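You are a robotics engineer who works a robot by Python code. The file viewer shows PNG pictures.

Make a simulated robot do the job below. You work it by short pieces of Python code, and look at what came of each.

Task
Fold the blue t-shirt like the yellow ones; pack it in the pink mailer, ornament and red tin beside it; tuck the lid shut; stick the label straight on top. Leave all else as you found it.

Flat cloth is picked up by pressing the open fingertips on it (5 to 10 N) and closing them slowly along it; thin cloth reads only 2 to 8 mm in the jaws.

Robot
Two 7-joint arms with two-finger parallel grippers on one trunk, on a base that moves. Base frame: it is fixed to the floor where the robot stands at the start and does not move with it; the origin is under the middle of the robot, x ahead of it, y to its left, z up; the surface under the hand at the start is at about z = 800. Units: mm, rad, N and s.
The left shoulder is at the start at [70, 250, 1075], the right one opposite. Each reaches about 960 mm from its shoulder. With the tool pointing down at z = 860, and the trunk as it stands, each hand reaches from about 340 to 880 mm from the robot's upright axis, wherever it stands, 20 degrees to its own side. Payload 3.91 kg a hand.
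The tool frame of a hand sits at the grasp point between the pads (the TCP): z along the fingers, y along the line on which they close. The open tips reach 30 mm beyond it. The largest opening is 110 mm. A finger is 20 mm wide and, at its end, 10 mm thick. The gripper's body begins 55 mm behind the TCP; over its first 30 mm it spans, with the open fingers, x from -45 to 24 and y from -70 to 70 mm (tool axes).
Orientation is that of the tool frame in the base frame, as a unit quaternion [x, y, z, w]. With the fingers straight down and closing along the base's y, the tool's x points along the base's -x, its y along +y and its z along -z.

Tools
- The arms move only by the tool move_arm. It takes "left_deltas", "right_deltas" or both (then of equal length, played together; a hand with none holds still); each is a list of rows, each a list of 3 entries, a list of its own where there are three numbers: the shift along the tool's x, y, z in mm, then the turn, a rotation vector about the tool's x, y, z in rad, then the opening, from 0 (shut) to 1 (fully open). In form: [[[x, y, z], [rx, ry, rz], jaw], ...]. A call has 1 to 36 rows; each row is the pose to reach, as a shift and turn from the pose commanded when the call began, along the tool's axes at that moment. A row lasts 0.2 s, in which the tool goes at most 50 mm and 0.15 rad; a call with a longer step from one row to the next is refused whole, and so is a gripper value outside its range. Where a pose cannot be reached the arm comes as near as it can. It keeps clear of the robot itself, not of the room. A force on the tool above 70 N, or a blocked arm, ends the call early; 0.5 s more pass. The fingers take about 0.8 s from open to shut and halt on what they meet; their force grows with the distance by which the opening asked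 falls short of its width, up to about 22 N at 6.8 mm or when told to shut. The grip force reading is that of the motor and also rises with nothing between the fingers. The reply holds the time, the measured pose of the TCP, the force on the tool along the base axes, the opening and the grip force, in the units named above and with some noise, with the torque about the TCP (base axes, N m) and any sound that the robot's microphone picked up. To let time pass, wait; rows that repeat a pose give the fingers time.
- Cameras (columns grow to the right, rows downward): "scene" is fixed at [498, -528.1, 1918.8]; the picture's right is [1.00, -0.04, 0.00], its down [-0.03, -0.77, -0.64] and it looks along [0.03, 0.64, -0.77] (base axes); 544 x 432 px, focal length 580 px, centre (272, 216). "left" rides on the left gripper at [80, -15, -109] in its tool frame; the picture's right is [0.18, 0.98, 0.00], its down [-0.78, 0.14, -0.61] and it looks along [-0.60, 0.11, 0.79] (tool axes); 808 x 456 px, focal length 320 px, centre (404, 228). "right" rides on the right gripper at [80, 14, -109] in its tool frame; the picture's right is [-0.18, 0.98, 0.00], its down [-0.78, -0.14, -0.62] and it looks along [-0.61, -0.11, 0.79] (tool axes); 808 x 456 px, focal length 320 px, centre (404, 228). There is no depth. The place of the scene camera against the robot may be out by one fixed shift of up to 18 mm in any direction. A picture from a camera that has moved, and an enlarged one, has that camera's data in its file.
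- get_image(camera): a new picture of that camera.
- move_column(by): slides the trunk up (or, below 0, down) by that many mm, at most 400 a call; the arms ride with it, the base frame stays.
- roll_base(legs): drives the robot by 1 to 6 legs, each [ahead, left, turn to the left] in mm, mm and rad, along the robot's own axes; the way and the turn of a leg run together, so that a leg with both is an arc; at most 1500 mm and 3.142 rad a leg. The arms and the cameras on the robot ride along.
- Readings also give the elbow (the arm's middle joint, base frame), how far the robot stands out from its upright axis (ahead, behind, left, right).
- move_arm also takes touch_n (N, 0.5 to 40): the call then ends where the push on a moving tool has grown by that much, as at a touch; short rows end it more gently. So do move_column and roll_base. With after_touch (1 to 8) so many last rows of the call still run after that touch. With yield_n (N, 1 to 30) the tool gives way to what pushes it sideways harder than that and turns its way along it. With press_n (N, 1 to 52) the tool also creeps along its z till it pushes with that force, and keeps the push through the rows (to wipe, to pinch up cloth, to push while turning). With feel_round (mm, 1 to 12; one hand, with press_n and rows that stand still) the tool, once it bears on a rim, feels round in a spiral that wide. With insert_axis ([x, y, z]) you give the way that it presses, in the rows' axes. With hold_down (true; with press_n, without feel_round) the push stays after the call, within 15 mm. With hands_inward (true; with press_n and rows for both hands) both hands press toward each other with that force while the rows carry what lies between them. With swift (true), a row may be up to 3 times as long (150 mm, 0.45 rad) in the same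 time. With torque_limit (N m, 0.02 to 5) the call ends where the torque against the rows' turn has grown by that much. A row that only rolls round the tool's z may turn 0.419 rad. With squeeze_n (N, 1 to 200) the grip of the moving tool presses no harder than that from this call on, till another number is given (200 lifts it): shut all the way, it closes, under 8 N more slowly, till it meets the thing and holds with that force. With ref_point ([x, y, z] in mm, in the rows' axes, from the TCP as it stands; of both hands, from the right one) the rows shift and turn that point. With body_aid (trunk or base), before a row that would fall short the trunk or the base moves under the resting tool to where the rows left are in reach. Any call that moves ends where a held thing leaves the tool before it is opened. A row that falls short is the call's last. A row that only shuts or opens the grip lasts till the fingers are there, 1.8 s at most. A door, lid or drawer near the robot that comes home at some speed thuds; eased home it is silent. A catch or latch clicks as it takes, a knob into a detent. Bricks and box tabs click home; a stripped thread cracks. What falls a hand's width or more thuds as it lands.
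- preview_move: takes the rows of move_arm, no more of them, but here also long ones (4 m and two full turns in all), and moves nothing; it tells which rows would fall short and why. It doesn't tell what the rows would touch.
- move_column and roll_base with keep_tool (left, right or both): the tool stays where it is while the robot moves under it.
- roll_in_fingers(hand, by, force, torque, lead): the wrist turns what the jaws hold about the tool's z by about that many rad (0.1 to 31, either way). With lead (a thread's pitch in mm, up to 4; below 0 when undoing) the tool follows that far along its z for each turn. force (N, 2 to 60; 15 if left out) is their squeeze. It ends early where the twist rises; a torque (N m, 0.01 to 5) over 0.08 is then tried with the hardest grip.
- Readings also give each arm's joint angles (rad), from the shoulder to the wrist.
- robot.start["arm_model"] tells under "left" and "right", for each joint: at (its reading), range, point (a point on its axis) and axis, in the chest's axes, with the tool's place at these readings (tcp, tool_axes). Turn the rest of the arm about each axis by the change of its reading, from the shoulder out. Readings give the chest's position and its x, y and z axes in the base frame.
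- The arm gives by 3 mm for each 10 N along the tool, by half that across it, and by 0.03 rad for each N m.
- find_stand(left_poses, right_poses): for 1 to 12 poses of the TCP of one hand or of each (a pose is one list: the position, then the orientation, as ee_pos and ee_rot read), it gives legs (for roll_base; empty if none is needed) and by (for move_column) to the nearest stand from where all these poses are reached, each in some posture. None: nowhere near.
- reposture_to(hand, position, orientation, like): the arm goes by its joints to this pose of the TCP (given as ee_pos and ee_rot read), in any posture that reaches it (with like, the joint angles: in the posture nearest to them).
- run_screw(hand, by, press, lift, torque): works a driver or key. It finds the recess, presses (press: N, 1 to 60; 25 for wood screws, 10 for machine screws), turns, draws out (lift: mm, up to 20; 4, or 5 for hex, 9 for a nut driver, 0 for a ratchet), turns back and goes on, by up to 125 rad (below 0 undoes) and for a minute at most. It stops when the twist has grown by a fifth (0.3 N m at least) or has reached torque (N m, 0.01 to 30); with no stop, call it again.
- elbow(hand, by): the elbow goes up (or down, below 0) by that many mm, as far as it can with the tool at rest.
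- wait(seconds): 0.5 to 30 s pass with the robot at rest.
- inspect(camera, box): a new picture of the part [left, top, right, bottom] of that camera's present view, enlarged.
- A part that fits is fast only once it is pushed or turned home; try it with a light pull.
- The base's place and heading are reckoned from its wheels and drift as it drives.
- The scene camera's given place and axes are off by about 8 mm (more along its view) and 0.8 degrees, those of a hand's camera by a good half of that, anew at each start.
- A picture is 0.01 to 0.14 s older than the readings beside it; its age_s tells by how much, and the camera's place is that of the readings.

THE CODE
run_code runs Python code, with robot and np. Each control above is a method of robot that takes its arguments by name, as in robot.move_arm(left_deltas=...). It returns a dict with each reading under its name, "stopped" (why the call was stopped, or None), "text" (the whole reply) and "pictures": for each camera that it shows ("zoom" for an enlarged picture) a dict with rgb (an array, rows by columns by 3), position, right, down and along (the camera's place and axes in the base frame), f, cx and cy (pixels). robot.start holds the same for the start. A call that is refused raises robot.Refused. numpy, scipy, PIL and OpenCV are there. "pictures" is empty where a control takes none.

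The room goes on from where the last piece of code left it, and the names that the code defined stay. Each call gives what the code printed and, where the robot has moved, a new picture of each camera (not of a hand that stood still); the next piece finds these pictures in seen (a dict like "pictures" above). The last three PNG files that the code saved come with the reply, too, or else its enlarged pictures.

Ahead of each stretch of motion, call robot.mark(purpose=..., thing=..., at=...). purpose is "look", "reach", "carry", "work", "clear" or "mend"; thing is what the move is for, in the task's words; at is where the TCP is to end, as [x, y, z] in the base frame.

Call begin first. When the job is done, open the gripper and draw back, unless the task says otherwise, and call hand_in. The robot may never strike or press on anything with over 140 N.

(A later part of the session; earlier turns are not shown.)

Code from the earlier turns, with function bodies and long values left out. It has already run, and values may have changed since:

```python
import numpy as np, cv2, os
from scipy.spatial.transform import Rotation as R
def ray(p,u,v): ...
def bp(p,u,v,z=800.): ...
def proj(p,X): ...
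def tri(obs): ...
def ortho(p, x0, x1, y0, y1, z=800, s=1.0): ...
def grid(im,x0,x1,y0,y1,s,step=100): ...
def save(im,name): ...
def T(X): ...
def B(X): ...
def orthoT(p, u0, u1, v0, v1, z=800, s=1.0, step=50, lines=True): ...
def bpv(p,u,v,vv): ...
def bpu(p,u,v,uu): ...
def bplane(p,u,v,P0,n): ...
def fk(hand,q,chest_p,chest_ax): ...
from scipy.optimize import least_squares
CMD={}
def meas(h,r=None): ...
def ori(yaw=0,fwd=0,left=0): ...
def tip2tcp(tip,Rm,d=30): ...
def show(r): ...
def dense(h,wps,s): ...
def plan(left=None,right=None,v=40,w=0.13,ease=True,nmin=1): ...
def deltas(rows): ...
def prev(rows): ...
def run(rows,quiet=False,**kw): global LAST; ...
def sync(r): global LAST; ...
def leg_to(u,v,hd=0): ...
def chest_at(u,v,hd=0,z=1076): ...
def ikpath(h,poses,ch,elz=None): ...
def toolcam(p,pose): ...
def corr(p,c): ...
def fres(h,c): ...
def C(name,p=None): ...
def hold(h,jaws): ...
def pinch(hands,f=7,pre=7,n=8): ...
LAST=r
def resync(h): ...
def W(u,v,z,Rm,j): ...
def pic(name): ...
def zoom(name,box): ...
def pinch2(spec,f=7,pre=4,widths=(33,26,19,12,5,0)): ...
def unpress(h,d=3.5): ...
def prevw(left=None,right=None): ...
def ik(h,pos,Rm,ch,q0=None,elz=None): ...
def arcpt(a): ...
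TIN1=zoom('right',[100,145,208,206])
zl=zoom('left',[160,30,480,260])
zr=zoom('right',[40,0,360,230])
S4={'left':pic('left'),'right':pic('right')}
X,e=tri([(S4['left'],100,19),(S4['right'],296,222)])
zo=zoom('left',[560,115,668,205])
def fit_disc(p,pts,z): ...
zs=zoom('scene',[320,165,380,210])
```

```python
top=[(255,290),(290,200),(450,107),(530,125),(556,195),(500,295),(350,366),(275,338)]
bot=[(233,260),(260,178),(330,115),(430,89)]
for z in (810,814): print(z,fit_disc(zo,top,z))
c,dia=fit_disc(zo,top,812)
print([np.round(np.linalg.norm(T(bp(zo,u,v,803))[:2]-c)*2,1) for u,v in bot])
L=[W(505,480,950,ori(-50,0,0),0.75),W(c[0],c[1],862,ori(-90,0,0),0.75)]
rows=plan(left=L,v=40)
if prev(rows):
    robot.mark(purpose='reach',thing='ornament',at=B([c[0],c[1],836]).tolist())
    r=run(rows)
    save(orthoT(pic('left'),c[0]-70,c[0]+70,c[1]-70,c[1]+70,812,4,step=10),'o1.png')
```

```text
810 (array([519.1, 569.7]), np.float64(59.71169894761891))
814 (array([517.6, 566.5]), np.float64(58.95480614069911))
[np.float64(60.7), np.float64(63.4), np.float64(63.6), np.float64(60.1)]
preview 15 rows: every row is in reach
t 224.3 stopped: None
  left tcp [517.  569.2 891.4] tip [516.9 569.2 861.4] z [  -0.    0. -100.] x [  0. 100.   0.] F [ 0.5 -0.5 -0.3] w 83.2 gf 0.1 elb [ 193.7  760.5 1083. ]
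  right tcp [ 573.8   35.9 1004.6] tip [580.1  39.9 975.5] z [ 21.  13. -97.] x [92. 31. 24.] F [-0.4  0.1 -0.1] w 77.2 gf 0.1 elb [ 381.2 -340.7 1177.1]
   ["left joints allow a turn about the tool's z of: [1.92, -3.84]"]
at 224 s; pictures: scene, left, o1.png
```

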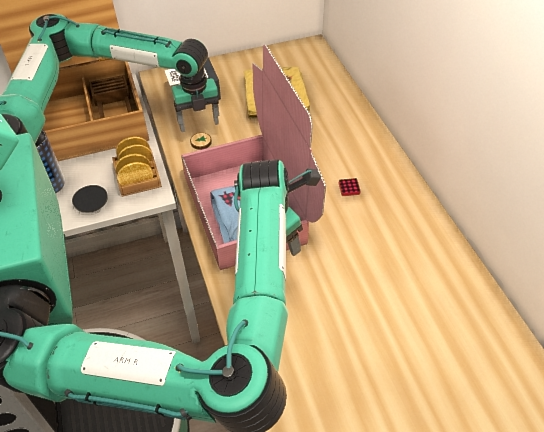

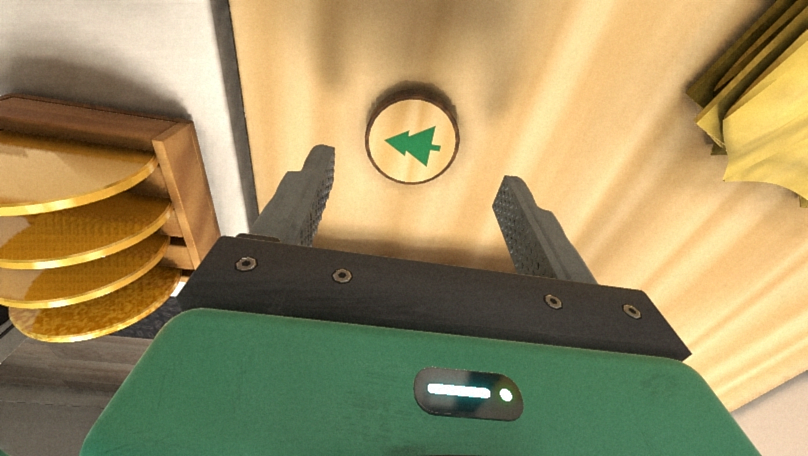

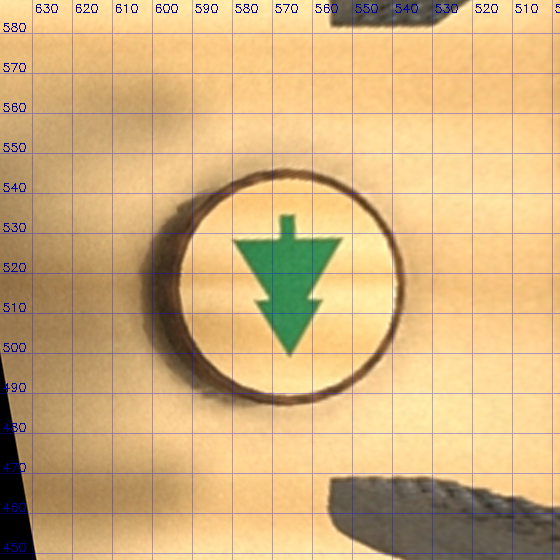

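```python
r=run(plan(left=[W(517.5,566,806,ori(-90,0,0),0.72)],v=22),quiet=True)
r=run({'left':hold('left',[0.0])},squeeze_n=14)
if 52<r['left_grip_width']<63:
    robot.mark(purpose='carry',thing='ornament',at=B([503,396,839]).tolist())
    L=[W(517,560,860,ori(-90),0),W(512,510,908,ori(-90),0),W(505,420,908,ori(-90),0),W(503,396,870,ori(-90),0)]
    r=run(plan(left=L,v=32))
    save(orthoT(pic('left'),430,690,320,480,806,3,step=10),'o1.png')
```

```text
t 227.5 stopped: None
  left tcp [517.4 566.7 836.2] tip [517.3 566.9 806.2] z [  -0.    1. -100.] x [  0. 100.   1.] F [ 0.3 -0.3 -0.2] w 58.2 gf 13.1 elb [ 198.5  759.  1074.3]
  right tcp [ 573.7   35.9 1004.7] tip [580.   40.  975.6] z [ 21.  13. -97.] x [92. 31. 24.] F [-0.4  0.2  0. ] w 77.2 gf 0.2 elb [ 381.2 -340.7 1177.1]
   ["left joints allow a turn about the tool's z of: [1.92, -3.84]"]
t 230.1 stopped: None
  left tcp [502.5 396.5 899.6] tip [502.5 396.5 869.6] z [  -0.   -0. -100.] x [  0. 100.  -0.] F [ 0.6 -0.2 -0.1] w 58.2 gf 13.1 elb [ 298.2  705.1 1100. ]
  right tcp [ 573.8   35.9 1004.6] tip [580.1  39.9 975.5] z [ 21.  13. -97.] x [92. 31. 24.] F [-0.2  0.1 -0.2] w 77.2 gf 0.1 elb [ 381.1 -341.  1175.9]
   ["left joints allow a turn about the tool's z of: [2.443, -3.491]"]
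at 230 s; pictures: scene, left, o1.png
```

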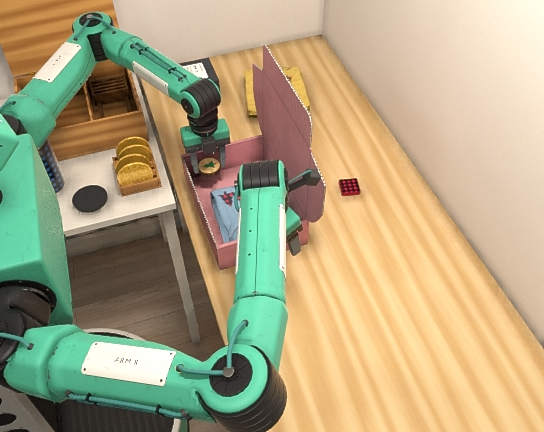

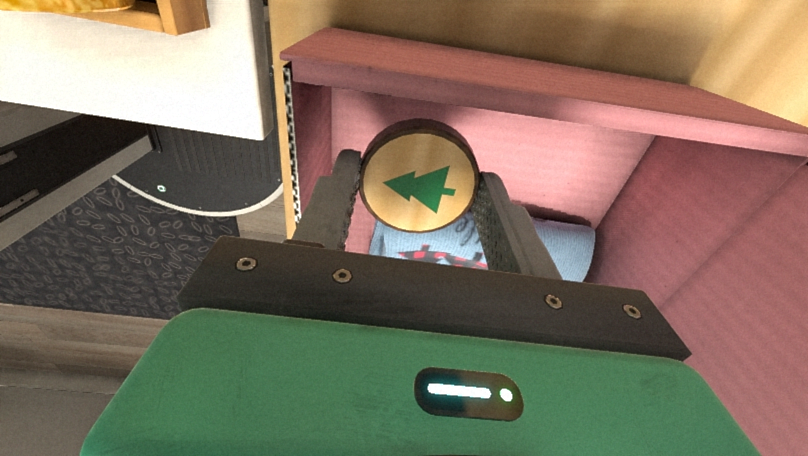

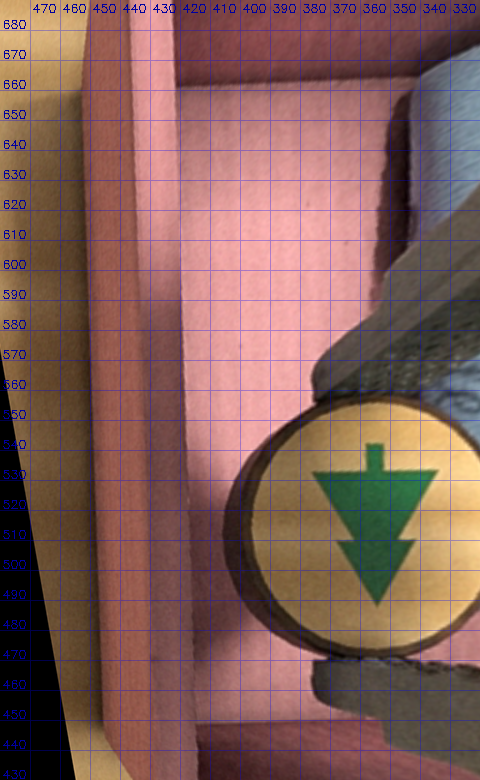

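```python
r=run(plan(left=[W(502,395,815,ori(-90),0)],v=24),quiet=True)
r=run(plan(left=[W(502,395,805,ori(-90),0)],v=3,ease=False),touch_n=2.5)
robot.mark(purpose='clear',thing='ornament',at=B([470,440,1010]).tolist())
r=run({'left':hold('left',[0.62])},quiet=True)
L=[W(502,395,900,ori(-90),0.62),W(440,470,985,ori(-80,10,0),0.5)]
r=run(plan(left=L,v=36))
zc=zoom('scene',[170,110,340,280]);save(zc['rgb'],'z1.png')
```

```text
resync left 4.6 0.002
t 232.8 stopped: stopped in row 4 (left hand): the force on the tool changed by as much as was asked; the commanded pose now lies on the row's line, as far along as the tool got
  left tcp [501.5 397.  839.1] tip [501.5 397.  809.1] z [   0.    0. -100.] x [  0. 100.   0.] F [ 0.2 -0.2  0.3] w 58.2 gf 13.0 elb [ 300.1  704.6 1078.1]
  right tcp [ 573.9   36.  1004.4] tip [580.1  40.  975.3] z [ 21.  13. -97.] x [92. 31. 24.] F [-0.2 -0.2 -0.1] w 77.2 gf 0.1 elb [ 381.2 -341.1 1175.9]
   ["left joints allow a turn about the tool's z of: [2.443, -3.491]", "stopped in row 4 (left hand): the force on the tool changed by as much as was asked; the commanded pose now lies on the row's line, as far along as the tool got"]
t 235.8 stopped: None
  left tcp [ 435.   468.8 1014.1] tip [440.  468.7 984.5] z [ 17.  -0. -99.] x [-17.  98.  -3.] F [ 0.9 -0.2 -0.2] w 56.2 gf 0.1 elb [ 190.9  758.1 1116. ]
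  right tcp [ 574.1   35.7 1004.4] tip [580.4  39.7 975.3] z [ 21.  13. -97.] x [92. 31. 24.] F [-0.2 -0.  -0.1] w 77.2 gf 0.0 elb [ 381.2 -341.1 1175.9]
   ["left joints allow a turn about the tool's z of: [2.443, -3.316]"]
at 236 s; pictures: scene, left, z1.png
```

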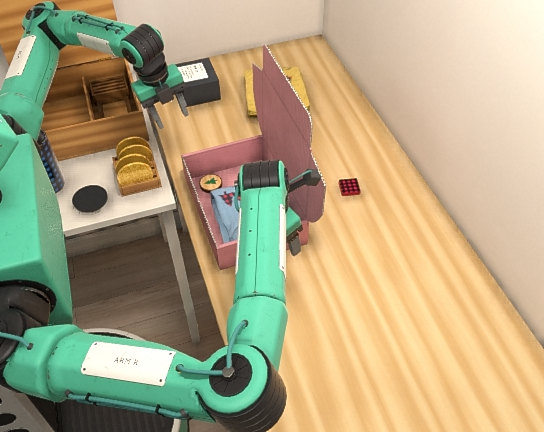

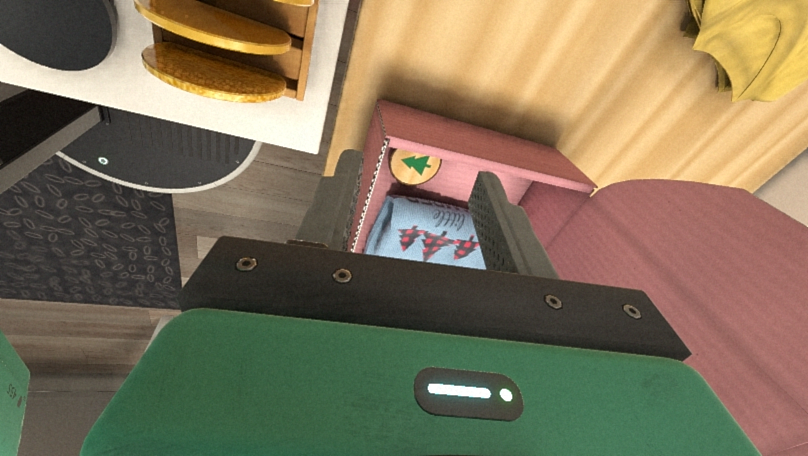

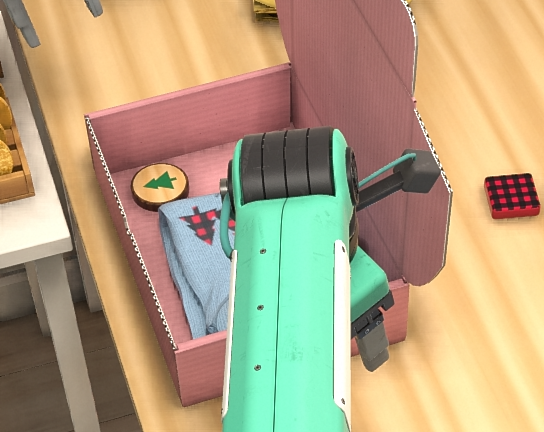

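```python
def rz(a): return R.from_rotvec([0,0,np.radians(a)]).as_matrix()
RT=rz(-13)@ori(-90,0,40)
def segdist(p,a,b):
    t=np.clip((p-a)@(b-a)/((b-a)@(b-a)),0,1);return np.linalg.norm(p-a-t*(b-a))
for u0,v0 in ((180,10),(150,0),(160,30)):
    ch=chest_at(u0,v0,0,1073);print('base',u0,v0)
    q=None
    for pos,Rm in [W(800,20,900,RT,0)[:2],W(846,262,850,RT,0)[:2],W(846,262,810,RT,0)[:2],W(700,-10,920,ori(-90,0,40),0)[:2],W(585,100,930,ori(-90,0,40),0)[:2],W(585,402,920,ori(-90,0,40),0)[:2],W(585,402,813,ori(-90,0,40),0)[:2]]:
        q,e,pts=ik('right',pos,Rm,ch,q,1070)
        w=pts[5]+[15,0,0]
        print(pos,'err %.1f'%e,np.round(q,2).tolist(),'elb',pts[3],'wr',w,'flap dist %.0f'%segdist(np.array([692,64.]),pts[3][:2],w[:2]))
    ikpath('left',[(T(CMD['left'][0]),CMD['left'][1])],ch,1110)
```

```text
base 180 10
[795.7   1.2 923. ] err 0.0 [1.57, 0.61, -1.56, 1.77, -1.42, 0.9, -0.23] elb [ 588.2 -449.3 1069.9] wr [ 768.4 -117.8 1074.3] flap dist 197
[841.7 243.2 873. ] err 0.0 [1.57, -0.02, -1.71, 1.19, -1.38, 0.76, -0.21] elb [ 648.1 -210.8 1069.9] wr [ 814.4  124.2 1024.3] flap dist 83
[841.7 243.2 833. ] err 0.0 [1.58, -0.04, -1.84, 1.17, -1.29, 0.65, -0.25] elb [ 647.5 -202.6 1069.9] wr [814.4 124.2 984.3] flap dist 82
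[700.  -29.3 943. ] err 0.0 [1.56, 0.76, -1.5, 2.02, -1.31, 0.97, -0.38] elb [ 553.4 -496.8 1070.2] wr [ 700.2 -151.4 1094.3] flap dist 216
[585.   80.7 953. ] err 0.0 [1.56, 0.49, -1.46, 2.22, -1.64, 0.97, 0.2] elb [ 610.7 -408.  1070. ] wr [ 585.2  -41.3 1104.3] flap dist 150
[585.  382.7 943. ] err 0.0 [1.56, -0.29, -1.51, 1.49, -1.75, 0.96, 0.25] elb [ 626.4 -104.7 1070. ] wr [ 585.2  260.7 1094.3] flap dist 84
[585.  382.7 836. ] err 0.0 [1.58, -0.31, -1.8, 1.47, -1.75, 0.67, 0.32] elb [ 623.5  -96.5 1069.8] wr [585.2 260.7 987.3] flap dist 85
left [ 434.8  470.  1014.5] err 0.0 q [1.43, 2.11, -0.94, 2.5, 1.96, -1.66, -0.94] elb [  59.7  614.  1109.4] wr [ 386.9  470.1 1207.4]
base 150 0
[795.7   1.2 923. ] err 0.0 [1.57, 0.55, -1.56, 1.66, -1.38, 0.91, -0.3] elb [ 569.8 -439.5 1069.9] wr [ 768.4 -117.8 1074.3] flap dist 197
[841.7 243.2 873. ] err 0.0 [1.57, -0.08, -1.72, 1.02, -1.27, 0.77, -0.35] elb [ 615.4 -194.1 1069.8] wr [ 814.4  124.2 1024.3] flap dist 72
[841.7 243.2 833. ] err 0.0 [1.58, -0.11, -1.87, 1.0, -1.13, 0.66, -0.41] elb [ 614.1 -184.9 1069.8] wr [814.4 124.2 984.3] flap dist 70
[700.  -29.3 943. ] err 0.0 [1.56, 0.7, -1.5, 1.91, -1.28, 0.99, -0.43] elb [ 536.9 -490.  1070.3] wr [ 700.2 -151.4 1094.3] flap dist 216
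[585.   80.7 953. ] err 0.0 [1.56, 0.47, -1.47, 2.13, -1.6, 0.97, 0.11] elb [ 584.4 -409.9 1070. ] wr [ 585.2  -41.3 1104.3] flap dist 150
[585.  382.7 943. ] err 0.0 [1.56, -0.3, -1.5, 1.39, -1.69, 0.95, 0.15] elb [ 594.1 -108.2 1070. ] wr [ 585.2  260.7 1094.3] flap dist 102
[585.  382.7 836. ] err 0.0 [1.58, -0.33, -1.8, 1.36, -1.63, 0.65, 0.18] elb [ 590.9  -99.9 1069.8] wr [585.2 260.7 987.3] flap dist 104
left [ 434.8  470.  1014.5] err 0.0 q [1.41, 2.02, -0.95, 2.43, 1.91, -1.66, -0.93] elb [  62.3  619.7 1109.3] wr [ 386.9  470.1 1207.4]
base 160 30
[795.7   1.2 923. ] err 0.0 [1.56, 0.63, -1.56, 1.72, -1.37, 0.91, -0.33] elb [ 563.9 -436.  1069.9] wr [ 768.4 -117.8 1074.3] flap dist 197
[841.7 243.2 873. ] err 0.0 [1.57, 0.01, -1.71, 1.16, -1.32, 0.76, -0.29] elb [ 628.7 -201.3 1069.8] wr [ 814.4  124.2 1024.3] flap dist 76
[841.7 243.2 833. ] err 0.0 [1.58, -0.01, -1.84, 1.14, -1.22, 0.66, -0.34] elb [ 628.2 -193.  1069.8] wr [814.4 124.2 984.3] flap dist 75
[700.  -29.3 943. ] err 0.0 [1.56, 0.78, -1.5, 1.96, -1.26, 1.0, -0.47] elb [ 526.2 -485.1 1070.2] wr [ 700.2 -151.4 1094.3] flap dist 216
[585.   80.7 953. ] err 0.0 [1.56, 0.55, -1.46, 2.2, -1.58, 0.96, 0.1] elb [ 579.4 -410.1 1070. ] wr [ 585.2  -41.3 1104.3] flap dist 150
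[585.  382.7 943. ] err 0.0 [1.56, -0.23, -1.51, 1.51, -1.72, 0.95, 0.21] elb [ 613.4 -106.5 1070. ] wr [ 585.2  260.7 1094.3] flap dist 91
[585.  382.7 836. ] err 0.0 [1.58, -0.25, -1.8, 1.49, -1.72, 0.66, 0.27] elb [ 610.9  -98.2 1069.8] wr [585.2 260.7 987.3] flap dist 92
left [ 434.8  470.  1014.5] err 0.0 q [1.4, 2.0, -0.89, 2.51, 1.95, -1.67, -0.83] elb [  79.7  652.8 1109.3] wr [ 386.9  470.  1207.4]
at 236 s; pictures: none, as the robot has not moved
```

```python
robot.mark(purpose='reach',thing='red tin',at=B([842,243,833]).tolist())
r=robot.roll_base(legs=[leg_to(160,15)],keep_tool='both');sync(r)
Rr=[W(640,-15,965,rz(-3)@ori(-135,6,20),0.7),W(760,5,935,rz(-9)@ori(-105,0,33),0.7),W(832,130,895,RT,0.7),W(842,240,848,RT,0.7)]
rows=plan(right=Rr,v=38)
ch=(np.array(LAST['chest position']),LAST['chest axes']);q=None
for p,Rm,j in rows['right'][::2]:
    q,e,pts=ik('right',p,Rm,ch,q,1100);w=pts[5]+[15,0,0]
    cam=p+T(Rm@np.array([90,14,-109.]))
    print(p,'err %.1f'%e,'forearm %.0f'%segdist(np.array([692,64.]),pts[3][:2],w[:2]),'cam',cam,'body ends',p+T(Rm@np.array([0,70,-70.])),p+T(Rm@np.array([0,-70,-70.])))
prev(rows)
```

```text
t 240.6 stopped: None
  left tcp [ 435.9  469.3 1013.6] tip [441.  469.5 984. ] z [ 17.   0. -99.] x [-17.  99.  -3.] F [ 0.6 -0.1 -0.1] w 56.2 gf 0.1 elb [ 130.1  649.  1026.9]
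  right tcp [ 572.    35.4 1003.5] tip [578.4  39.4 974.5] z [ 21.  13. -97.] x [92. 31. 24.] F [ 0.1 -0.1 -0.1] w 77.2 gf 0.0 elb [ 580.6 -357.8 1219.8]
  base [161.   17.3   0. ] -0.3134070592584551 chest z 1072.3
[ 576.6   26.3 1003.2] err 0.0 forearm 168 cam [ 641.3   27.2 1129.6] body ends [ 588.2  -49.4 1065.9] [ 536.6   80.3 1075.9]
[605.3 -11.9 998.9] err 0.0 forearm 171 cam [ 669.9   -7.1 1125.4] body ends [ 632.   -88.  1056.3] [ 556.4   28.3 1075. ]
[651.9 -24.7 989.8] err 0.0 forearm 169 cam [ 712.3  -16.3 1118.2] body ends [ 694.4  -97.5 1041.7] [ 594.3   -3.1 1067.4]
[711.8 -19.5 975.1] err 0.0 forearm 173 cam [ 760.8  -12.1 1108.2] body ends [ 765.4  -87.  1023.8] [ 646.1  -18.2 1049.1]
[774.5  -0.4 953. ] err 0.0 forearm 182 cam [ 807.1    2.8 1091.2] body ends [ 833.5  -62.3 1002.8] [ 702.1  -16.7 1018.6]
[811.   57.2 934.8] err 0.0 forearm 154 cam [ 829.7   55.3 1075.6] body ends [869.7  -2.8 987.4] [734.1  32.1 991.9]
[829.4 122.2 913.7] err 0.0 forearm 126 cam [ 842.7  117.9 1055.1] body ends [887.4  62.6 967.4] [751.   94.1 967.4]
[836.6 187.3 886.3] err 0.0 forearm 98 cam [ 849.9  183.  1027.7] body ends [894.6 127.7 940. ] [758.2 159.2 940. ]
[837.7 221.2 871. ] err 0.0 forearm 80 cam [ 851.1  217.  1012.3] body ends [895.7 161.6 924.6] [759.3 193.1 924.6]
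preview 17 rows: every row is in reach
at 241 s; pictures: scene
```

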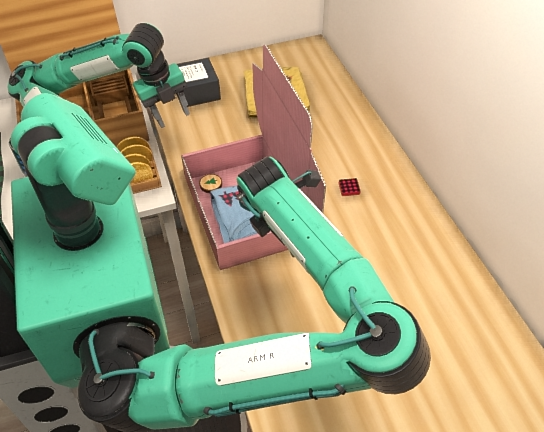

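```python
r=run(rows)
save(orthoT(pic('right'),790,900,200,320,816,4,step=10),'o1.png')
```

```text
t 245.0 stopped: None
  left tcp [ 435.7  469.4 1013.7] tip [440.8 469.5 984.1] z [ 17.   0. -99.] x [-17.  99.  -3.] F [ 0.5 -0.  -0.1] w 56.2 gf 0.0 elb [ 130.   648.9 1026.1]
  right tcp [838.  221.6 871.5] tip [842.3 240.5 848.6] z [ 14.  63. -76.] x [17. 75. 64.] F [ 0.1 -0.3 -0.3] w 77.2 gf 0.0 elb [ 626.2 -223.4 1025. ]
   ["right joints allow a turn about the tool's z of: [3.316, -2.618]"]
at 245 s; pictures: scene, right, o1.png
```

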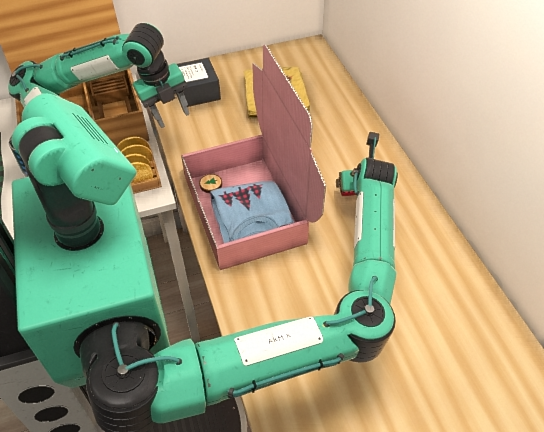

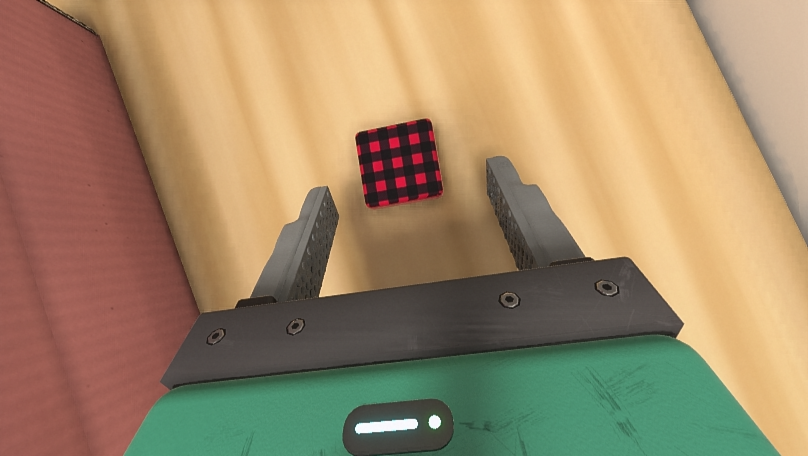

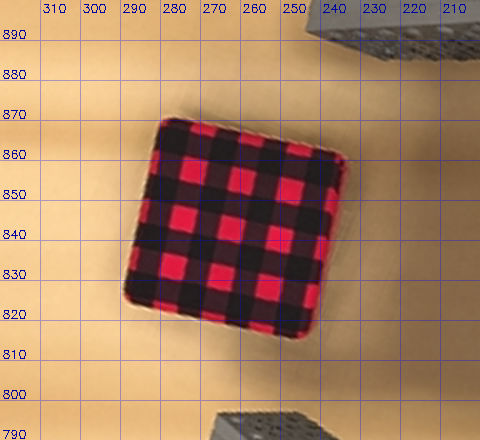

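```python
ZB4=zoom('scene',[170,120,335,280]);save(ZB4['rgb'],'z1.png')
RT=rz(-12)@ori(-90,0,40)
r=run(plan(right=[W(843.5,260,825,RT,0.68),W(844,265.5,810,RT,0.66)],v=18))
r=run({'right':hold('right',[0.0])},squeeze_n=12)
```

```text
t 246.5 stopped: None
  left tcp [ 435.6  469.3 1013.7] tip [440.8 469.4 984.1] z [ 17.   0. -99.] x [-17.  99.  -3.] F [ 0.5  0.  -0.1] w 56.2 gf 0.0 elb [ 130.   648.9 1026.1]
  right tcp [840.7 247.5 833.7] tip [844.5 266.3 810.7] z [ 13.  63. -77.] x [16. 75. 64.] F [ 0.2 -0.4  0. ] w 74.2 gf 0.2 elb [ 621.4 -190.8 1003.9]
   ["right joints allow a turn about the tool's z of: [3.316, -2.618]"]
t 248.0 stopped: None
  left tcp [ 435.6  469.4 1013.6] tip [440.7 469.5 984. ] z [ 17.   0. -99.] x [-17.  99.  -3.] F [ 0.7 -0.  -0.1] w 56.2 gf 0.0 elb [ 130.   648.9 1026.1]
  right tcp [840.8 247.2 834.6] tip [844.7 266.1 811.6] z [ 13.  63. -77.] x [16. 75. 64.] F [-0.4 -0.6  0.9] w 49.2 gf 10.8 elb [ 621.4 -190.8 1003.9]
   ["right joints allow a turn about the tool's z of: [3.316, -2.618]"]
at 248 s; pictures: scene, right, z1.png
```

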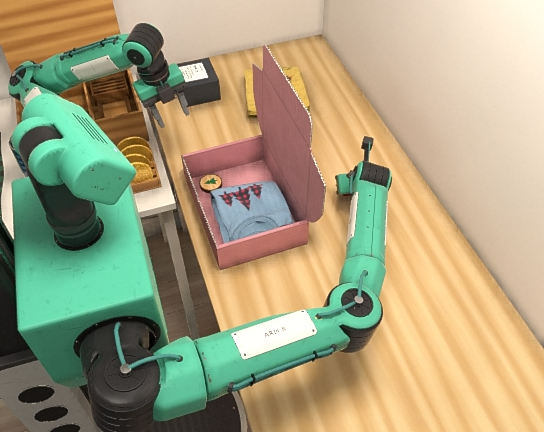

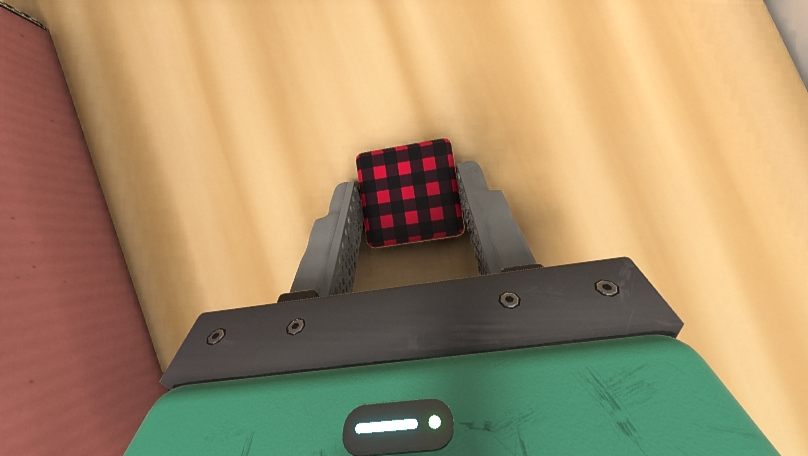

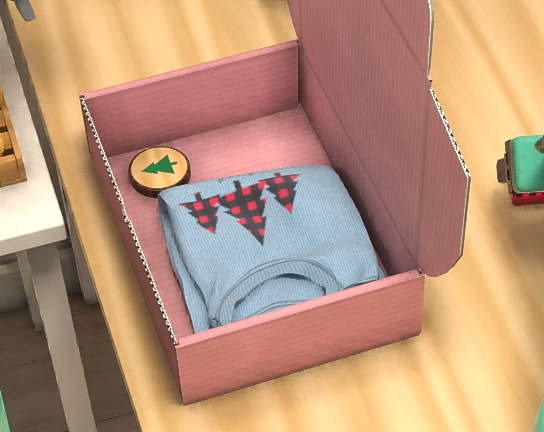

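```python
RP=rz(2)@ori(-90,0,40)
Rr=[W(840,240,855,RT,0),W(826,110,900,RT,0),W(765,5,920,rz(-7)@ori(-90,0,40),0),W(660,-5,925,rz(-2)@ori(-90,0,40),0),W(588,90,925,RP,0),W(580,320,915,RP,0),W(579,392,862,RP,0)]
rows=plan(right=Rr,v=40)
if prev(rows):
    robot.mark(purpose='carry',thing='red tin',at=B([579,378,837]).tolist())
    r=run(rows)
    save(orthoT(pic('right'),480,690,320,470,805,3,step=10),'o1.png')
```

```text
preview 24 rows: every row is in reach
t 253.3 stopped: None
  left tcp [ 435.6  469.3 1013.7] tip [440.8 469.4 984.1] z [ 17.   0. -99.] x [-17.  99.  -3.] F [ 0.6 -0.2  0.1] w 56.2 gf 0.1 elb [ 130.9  648.5 1027.1]
  right tcp [580.3 373.6 886.9] tip [579.7 392.9 863.9] z [ -2.  64. -77.] x [-3. 77. 64.] F [ 0.1 -0.2 -0.4] w 49.2 gf 10.8 elb [ 611.  -120.6 1040.8]
   ["right joints allow a turn about the tool's z of: [2.967, -3.142]"]
at 253 s; pictures: scene, right, o1.png
```

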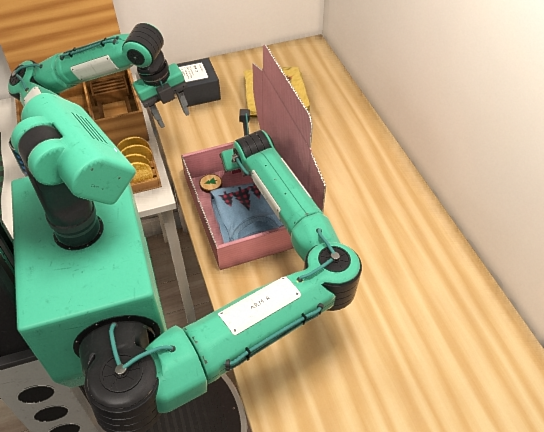

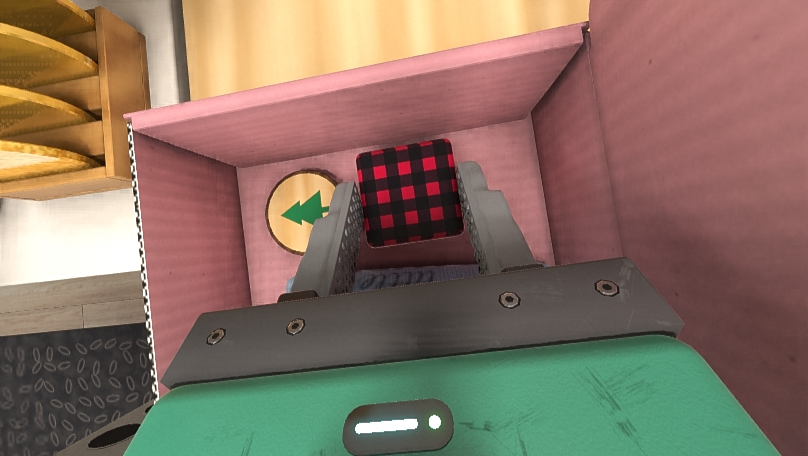

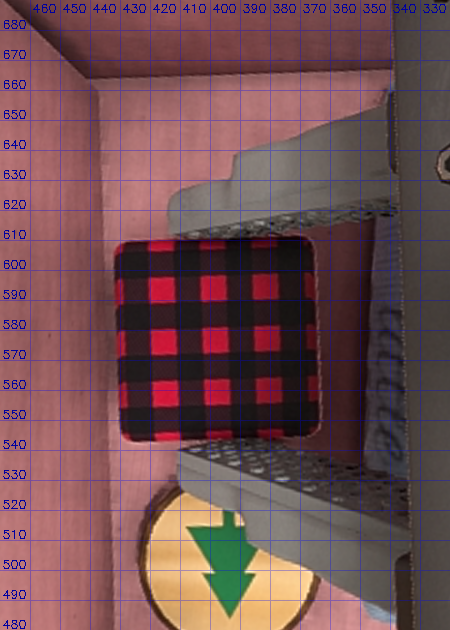

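```python
r=run(plan(right=[W(581,395,821,RP,0)],v=22),quiet=True)
r=run(plan(right=[W(581,395,808,RP,0)],v=3,ease=False),touch_n=2.5)
robot.mark(purpose='clear',thing='red tin',at=B([560,150,990]).tolist())
r=run({'right':hold('right',[0.54])},quiet=True)
Rr=[W(580,385,870,RP,0.54),W(570,300,935,RP,0.5),W(560,150,965,RP,0.4)]
r=run(plan(right=Rr,v=38))
zc=zoom('scene',[170,30,350,280]);save(zc['rgb'],'z1.png')
```

```text
resync right 6.4 0.007
t 255.9 stopped: stopped in row 5 (right hand): the force on the tool changed by as much as was asked; the commanded pose now lies on the row's line, as far along as the tool got
  left tcp [ 435.7  469.5 1013.5] tip [440.8 469.7 983.9] z [ 17.   1. -99.] x [-17.  99.  -2.] F [0.7 0.2 0.1] w 56.2 gf 0.1 elb [ 130.9  648.5 1027.1]
  right tcp [581.8 376.8 837.3] tip [581.3 396.1 814.4] z [ -2.  64. -76.] x [-3. 76. 64.] F [0.2 0.1 0.3] w 49.2 gf 10.7 elb [ 607.1 -116.4 1012.9]
   ["right joints allow a turn about the tool's z of: [3.142, -3.142]", "stopped in row 5 (right hand): the force on the tool changed by as much as was asked; the commanded pose now lies on the row's line, as far along as the tool got"]
t 259.2 stopped: None
  left tcp [ 435.7  469.5 1013.6] tip [440.9 469.6 984. ] z [ 17.   0. -99.] x [-17.  99.  -3.] F [0.7 0.4 0.3] w 56.2 gf 0.0 elb [ 129.   649.4 1027. ]
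  right tcp [560.8 130.2 987.4] tip [560.2 149.5 964.4] z [ -2.  64. -77.] x [-3. 76. 64.] F [-0.  -0.1 -0.3] w 44.2 gf 0.1 elb [ 610.  -357.4 1087.2]
   ["right joints allow a turn about the tool's z of: [2.793, -3.142]"]
at 259 s; pictures: scene, right, z1.png
```

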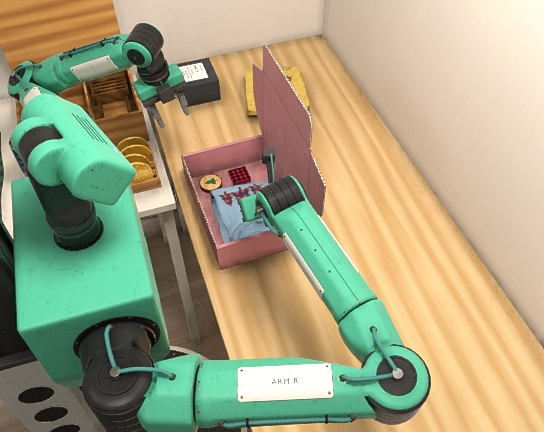

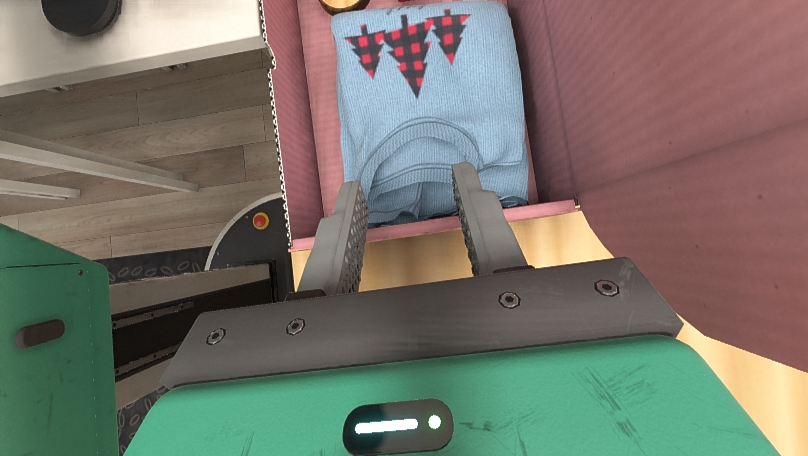

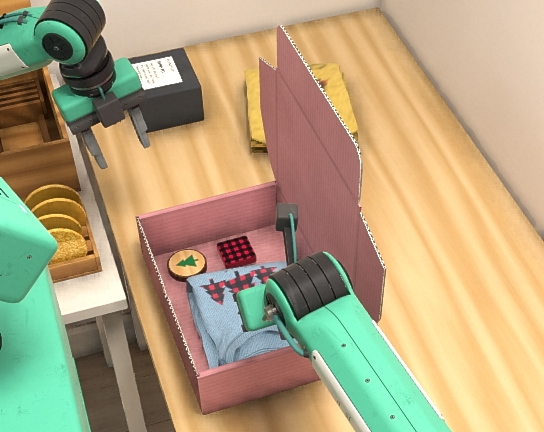

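```python
print(sorted(os.listdir('.'))[-30:])
S5={'left':pic('left'),'right':pic('right'),'scene':pic('scene')}
ZS5=zoom('scene',[240,35,340,235])
ZL5=zoom('left',[540,120,808,330])
ZR5=zoom('right',[520,60,808,400])
```

```text
['.link', '.mark', '.new', '.shown', 'ft.png', 'now.json', 'o.png', 'o1.png', 'o2.png', 'o3.png', 'pics', 'printed.txt', 'z1.png', 'z2.png', 'z3.png']
at 259 s; pictures: 331_zoom.png, 332_zoom.png, 333_zoom.png
```

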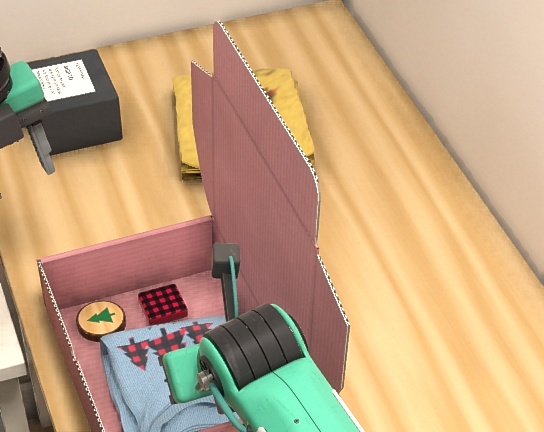

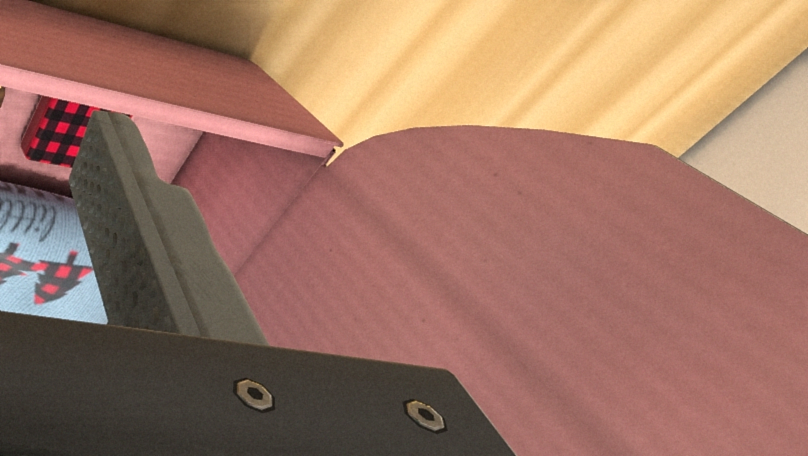

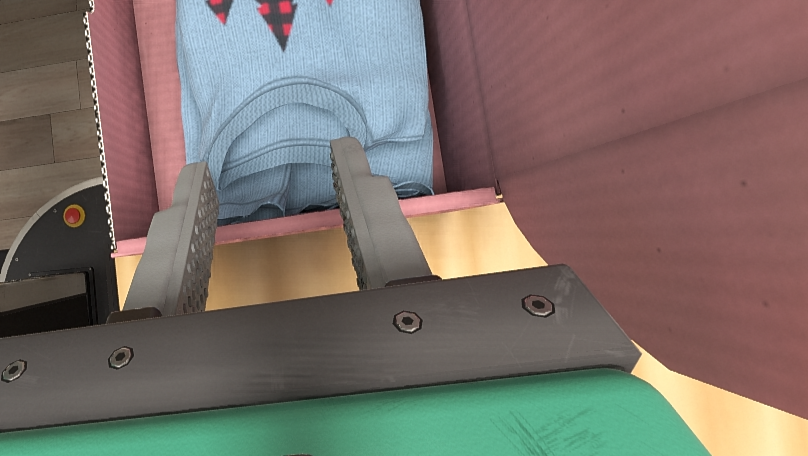

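```python
names=['cu','cv','yaw','D','Wd','H','phi','Ll','Wl','fd','l1','td','tw','z0']
g0=dict(cu=565,cv=288,yaw=2.2,D=221,Wd=318,H=79,phi=93,Ll=218,Wl=149,fd=66,l1=185,td=72,tw=128,z0=802)
def boxpt(g,k):
    D,Wd,H=g['D'],g['Wd'],g['H'];ph=np.radians(g['phi'])
    def lid(l,b): return np.array([D/2-1.5-l*np.cos(ph),b,H+1+l*np.sin(ph)])
    sb={'r':-1,'l':1}[k[-1]]
    P={'bf':np.array([-D/2,sb*Wd/2,0]),'bb':np.array([D/2,sb*Wd/2,0]),'rf':np.array([-D/2,sb*Wd/2,H]),'rb':np.array([D/2,sb*Wd/2,H]),
       'lj':lid(g['Ll'],sb*g['Wl']),'fo':lid(g['l1'],sb*(g['Wl']+g['fd'])),'tt':lid(g['Ll']+g['td'],sb*g['tw'])}[k[:2]]
    return rz(g['yaw'])@P+np.array([g['cu'],g['cv'],g['z0']])
OB=[('scene',ZB4,dict(bfr=(184,404),bbr=(421,334),rfr=(177,347),rbr=(424,277),rfl=(80,96),rbl=(299,40),ljr=(431,83),for_=(469,178))),
    ('scene',ZS5,dict(rfl=(38,261),ljr=(317,249),for_=(349,323),ljl=(212,77),fol=(192,62),ttl=(217,21),ttr=(316,185))),
    ('left',ZL5,dict(bbl=(252,61),rbl=(343,146),fol=(654,146))),
    ('left',S5['left'],dict(rfl=(386,138),bfl=(378,101))),
    ('right',ZR5,dict(rfr=(114,259),rbr=(503,202),for_=(675,372))),
    ('left',S4['left'],dict(rfr=(95,17),rfl=(567,90),rbr=(188,266)))]
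def resid(x):
    g=dict(zip(names,x[:14]));cs=x[14:20];off=x[20:].reshape(-1,3);out=[]
    for i,(cam,p,obs) in enumerate(OB):
        if cam=='scene': q=corr(p,cs)
        else:
            j={2:0,3:0,4:1,5:2}[i];q=dict(p);q['position']=p['position']+B(off[j])
        for k,uv in obs.items():
            X=B(boxpt(g,k.rstrip('_')));d=np.linalg.norm(X-q['position'])
            out.append((proj(q,X)-np.array(uv))*d/q['f']/1.5)
    return np.r_[np.concatenate(out),cs[:3]/12,cs[3:]/0.014,off.ravel()/3,(g['z0']-802.5)/1.5]
x0=np.r_[[g0[k] for k in names],np.zeros(15)]
s=least_squares(resid,x0);G=dict(zip(names,s.x[:14]));CS=s.x[14:20]
print({k:round(v,1) for k,v in G.items()});print(CS[:3],np.degrees(CS[3:]),s.x[20:].reshape(-1,3));print(np.round(resid(s.x)[:52]*1.5,1).reshape(-1,2).T)
for k in ('rfr','rfl','rbr','rbl','ljr','ljl','for','fol','ttr'): print(k,boxpt(G,k))
```

```text
{'cu': np.float64(558.2), 'cv': np.float64(287.9), 'yaw': np.float64(2.3), 'D': np.float64(211.9), 'Wd': np.float64(301.9), 'H': np.float64(75.6), 'phi': np.float64(88.9), 'Ll': np.float64(174.0), 'Wl': np.float64(140.5), 'fd': np.float64(67.7), 'l1': np.float64(126.6), 'td': np.float64(66.1), 'tw': np.float64(132.6), 'z0': np.float64(803.4)}
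[ 21.8  65.4 147.7] [ 2.8 -1.9 -0. ] [[ -7.   -6.5  15.5]
 [  0.8   7.6   5.6]
 [  4.1  -3.3 -14.8]]
[[ -2.3  10.7  -4.1   9.9  -5.7   5.5   0.5   0.4  -6.3   1.6   0.   -1.5
    0.   -7.5  -0.2  -6.8 -14.1   8.9   4.    3.3   4.2 -14.1   7.3  -1.1
   -2.4   2.9]
 [ -1.5  -6.3  -5.7 -11.3  -6.8  -8.8  -1.   11.5  -7.5  -0.1  14.1   1.1
   23.1   2.4  -2.2  -5.  -11.9  19.5  -4.7  -0.5  -3.2  -2.    2.4   1.6
   -1.4  -2. ]]
rfr [458.3 132.9 879. ]
rfl [446.3 434.5 879. ]
rbr [670.  141.2 879. ]
rbl [658.  442.9 879. ]
ljr [ 664.9  151.4 1053.9]
ljl [ 653.7  432.3 1053.9]
for [ 668.4   83.8 1006.5]
fol [ 651.9  500.  1006.5]
ttr [ 663.3  159.3 1120. ]
at 259 s; pictures: none, as the robot has not moved
```

```python
def overlay(p,g,obs=None):
    im=np.ascontiguousarray(p['rgb']).copy()
    for k in ('bfr','bfl','bbr','bbl','rfr','rfl','rbr','rbl','ljr','ljl','for','fol','ttr','ttl'):
        X=B(boxpt(g,k))
        if (X-p['position'])@p['along']<10: continue
        u,v=proj(p,X);cv2.circle(im,(int(u),int(v)),3,(0,0,255),-1);cv2.putText(im,k,(int(u)+4,int(v)),0,0.45,(0,0,255),1)
    for k,uv in (obs or {}).items(): cv2.circle(im,uv,4,(0,255,0),1)
    return im
save(np.hstack([overlay(OB[0][1],g0,OB[0][2]),overlay(OB[1][1],g0,OB[1][2])]),'z1.png')
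save(np.vstack([np.hstack([overlay(OB[2][1],g0,OB[2][2]),overlay(OB[3][1],g0,OB[3][2])]),np.hstack([overlay(OB[4][1],g0,OB[4][2]),overlay(OB[5][1],g0,OB[5][2])])]),'z2.png')
```

```text
at 259 s; pictures: z1.png, z2.png
```

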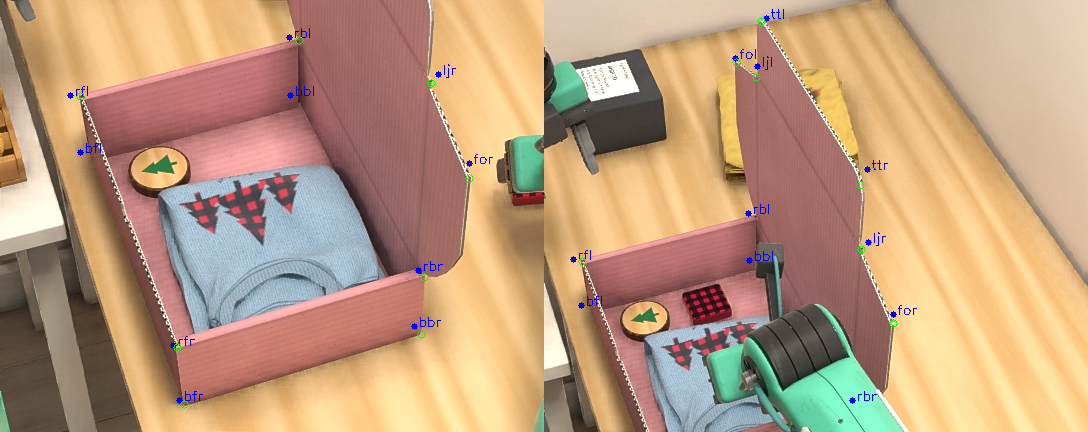

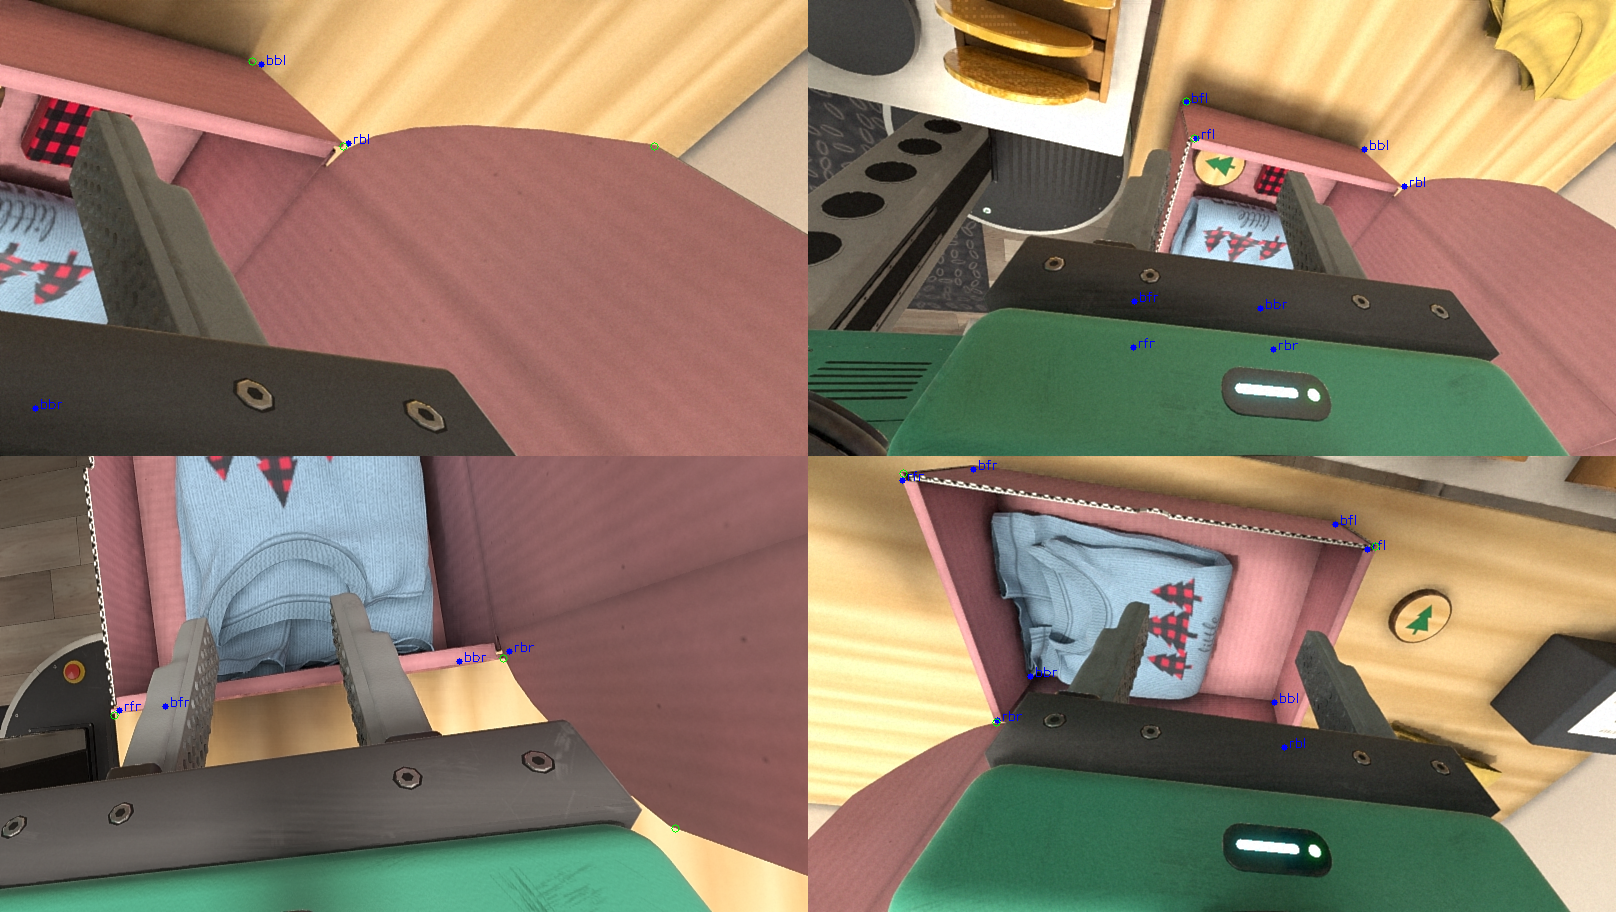

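```python
names=['cu','cv','yaw','D','Wd','H','phi','Ll','Wl','fd','l1','td','tw','z0','l0']
g0['l0']=100
def boxpt(g,k):
    D,Wd,H=g['D'],g['Wd'],g['H'];ph=np.radians(g['phi'])
    def lid(l,b): return np.array([D/2-1.5-l*np.cos(ph),b,H+1+l*np.sin(ph)])
    sb={'r':-1,'l':1}[k[-1]]
    P={'bf':np.array([-D/2,sb*Wd/2,0]),'bb':np.array([D/2,sb*Wd/2,0]),'rf':np.array([-D/2,sb*Wd/2,H]),'rb':np.array([D/2,sb*Wd/2,H]),
       'lj':lid(g['Ll'],sb*g['Wl']),'fo':lid(g['l1'],sb*(g['Wl']+g['fd'])),'fs':lid(g['l0'],sb*(g['Wl']+g['fd'])),'tt':lid(g['Ll']+g['td'],sb*g['tw'])}[k[:2]]
    return rz(g['yaw'])@P+np.array([g['cu'],g['cv'],g['z0']])
OB[2][2]['fsl']=OB[2][2].pop('fol');OB[4][2]['fsr']=OB[4][2].pop('for_')
def resid(x):
    g=dict(zip(names,x[:15]));cs=x[15:21];off=x[21:].reshape(-1,3);out=[]
    for i,(cam,p,obs) in enumerate(OB):
        if cam=='scene': q=corr(p,cs)
        else:
            j={2:0,3:0,4:1,5:2}[i];q=dict(p);q['position']=p['position']+B(off[j])
        for k,uv in obs.items():
            X=B(boxpt(g,k.rstrip('_')));d=np.linalg.norm(X-q['position'])
            out.append((proj(q,X)-np.array(uv))*d/q['f']/1.5)
    return np.r_[np.concatenate(out),cs[:3]/12,cs[3:]/0.014,off.ravel()/3,(g['z0']-802.5)/1.5]
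x0=np.r_[[g0[k] for k in names],np.zeros(15)]
s=least_squares(resid,x0);G=dict(zip(names,s.x[:15]));CS=s.x[15:21]
print({k:round(float(v),1) for k,v in G.items()});print(CS[:3],np.degrees(CS[3:]),s.x[21:].reshape(-1,3));print(np.round(resid(s.x)[:52]*1.5,1).reshape(-1,2).T)
for k in ('rfr','rfl','rbr','rbl','ljr','ljl','for','fol','fsr','fsl','ttr'): print(k,boxpt(G,k))
```

```text
{'cu': 561.6, 'cv': 288.3, 'yaw': 1.9, 'D': 220.1, 'Wd': 316.4, 'H': 82.1, 'phi': 90.4, 'Ll': 212.0, 'Wl': 145.1, 'fd': 75.0, 'l1': 182.9, 'td': 73.4, 'tw': 136.2, 'z0': 801.9, 'l0': 93.7}
[4.2 1.9 4. ] [ 0.3 -0.6 -0.4] [[-0.6 -0.3  3.1]
 [-0.8  2.9  0.5]
 [ 1.1 -2.6 -1. ]]
[[ 0.5 -0.7  0.4  0.3  0.   0.1 -0.5 -1.  -0.7  0.7 -1.4  1.8 -0.6 -1.2
   2.1  1.5  0.1 -0.3  0.3 -1.6 -0.3  1.3 -1.  -1.6  0.2  1.2]
 [ 0.5 -0.4  0.2 -1.7  0.4  1.2 -0.3 -0.7 -0.3  0.7  2.1 -0.4 -1.2  1.1
  -1.1  0.2 -1.1  1.4 -0.1 -0.3 -0.9 -1.1  1.1  1.   0.9 -2.3]]
rfr [457.  126.5 884. ]
rfl [446.3 442.7 884. ]
rbr [676.9 133.9 884. ]
rbl [666.2 450.1 884. ]
ljr [ 676.4  147.  1097. ]
ljl [ 666.6  437.  1097. ]
for [ 678.7   72.  1067.9]
fol [ 663.9  512.  1067.9]
fsr [678.1  72.  978.7]
fsl [663.3 512.  978.7]
ttr [ 676.6  155.9 1170.4]
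at 259 s; pictures: none, as the robot has not moved
```

```python
import inspect as _i
ps=pic('scene'); pl=pic('left'); pr=pic('right')
save(ps['rgb'],'s.png'); save(pl['rgb'],'l.png'); save(pr['rgb'],'r.png')
print(G)
```

```text
{'cu': np.float64(561.5982157899525), 'cv': np.float64(288.30121841260734), 'yaw': np.float64(1.9343537018983867), 'D': np.float64(220.07273942209133), 'Wd': np.float64(316.3807643425486), 'H': np.float64(82.13084542972989), 'phi': np.float64(90.39116859490304), 'Ll': np.float64(211.97202759496722), 'Wl': np.float64(145.09020299659832), 'fd': np.float64(75.00842531734763), 'l1': np.float64(182.89088397541713), 'td': np.float64(73.4397500357875), 'tw': np.float64(136.21746881694486), 'z0': np.float64(801.9095009320974), 'l0': np.float64(93.65683165155401)}
at 259 s; pictures: s.png, l.png, r.png
```

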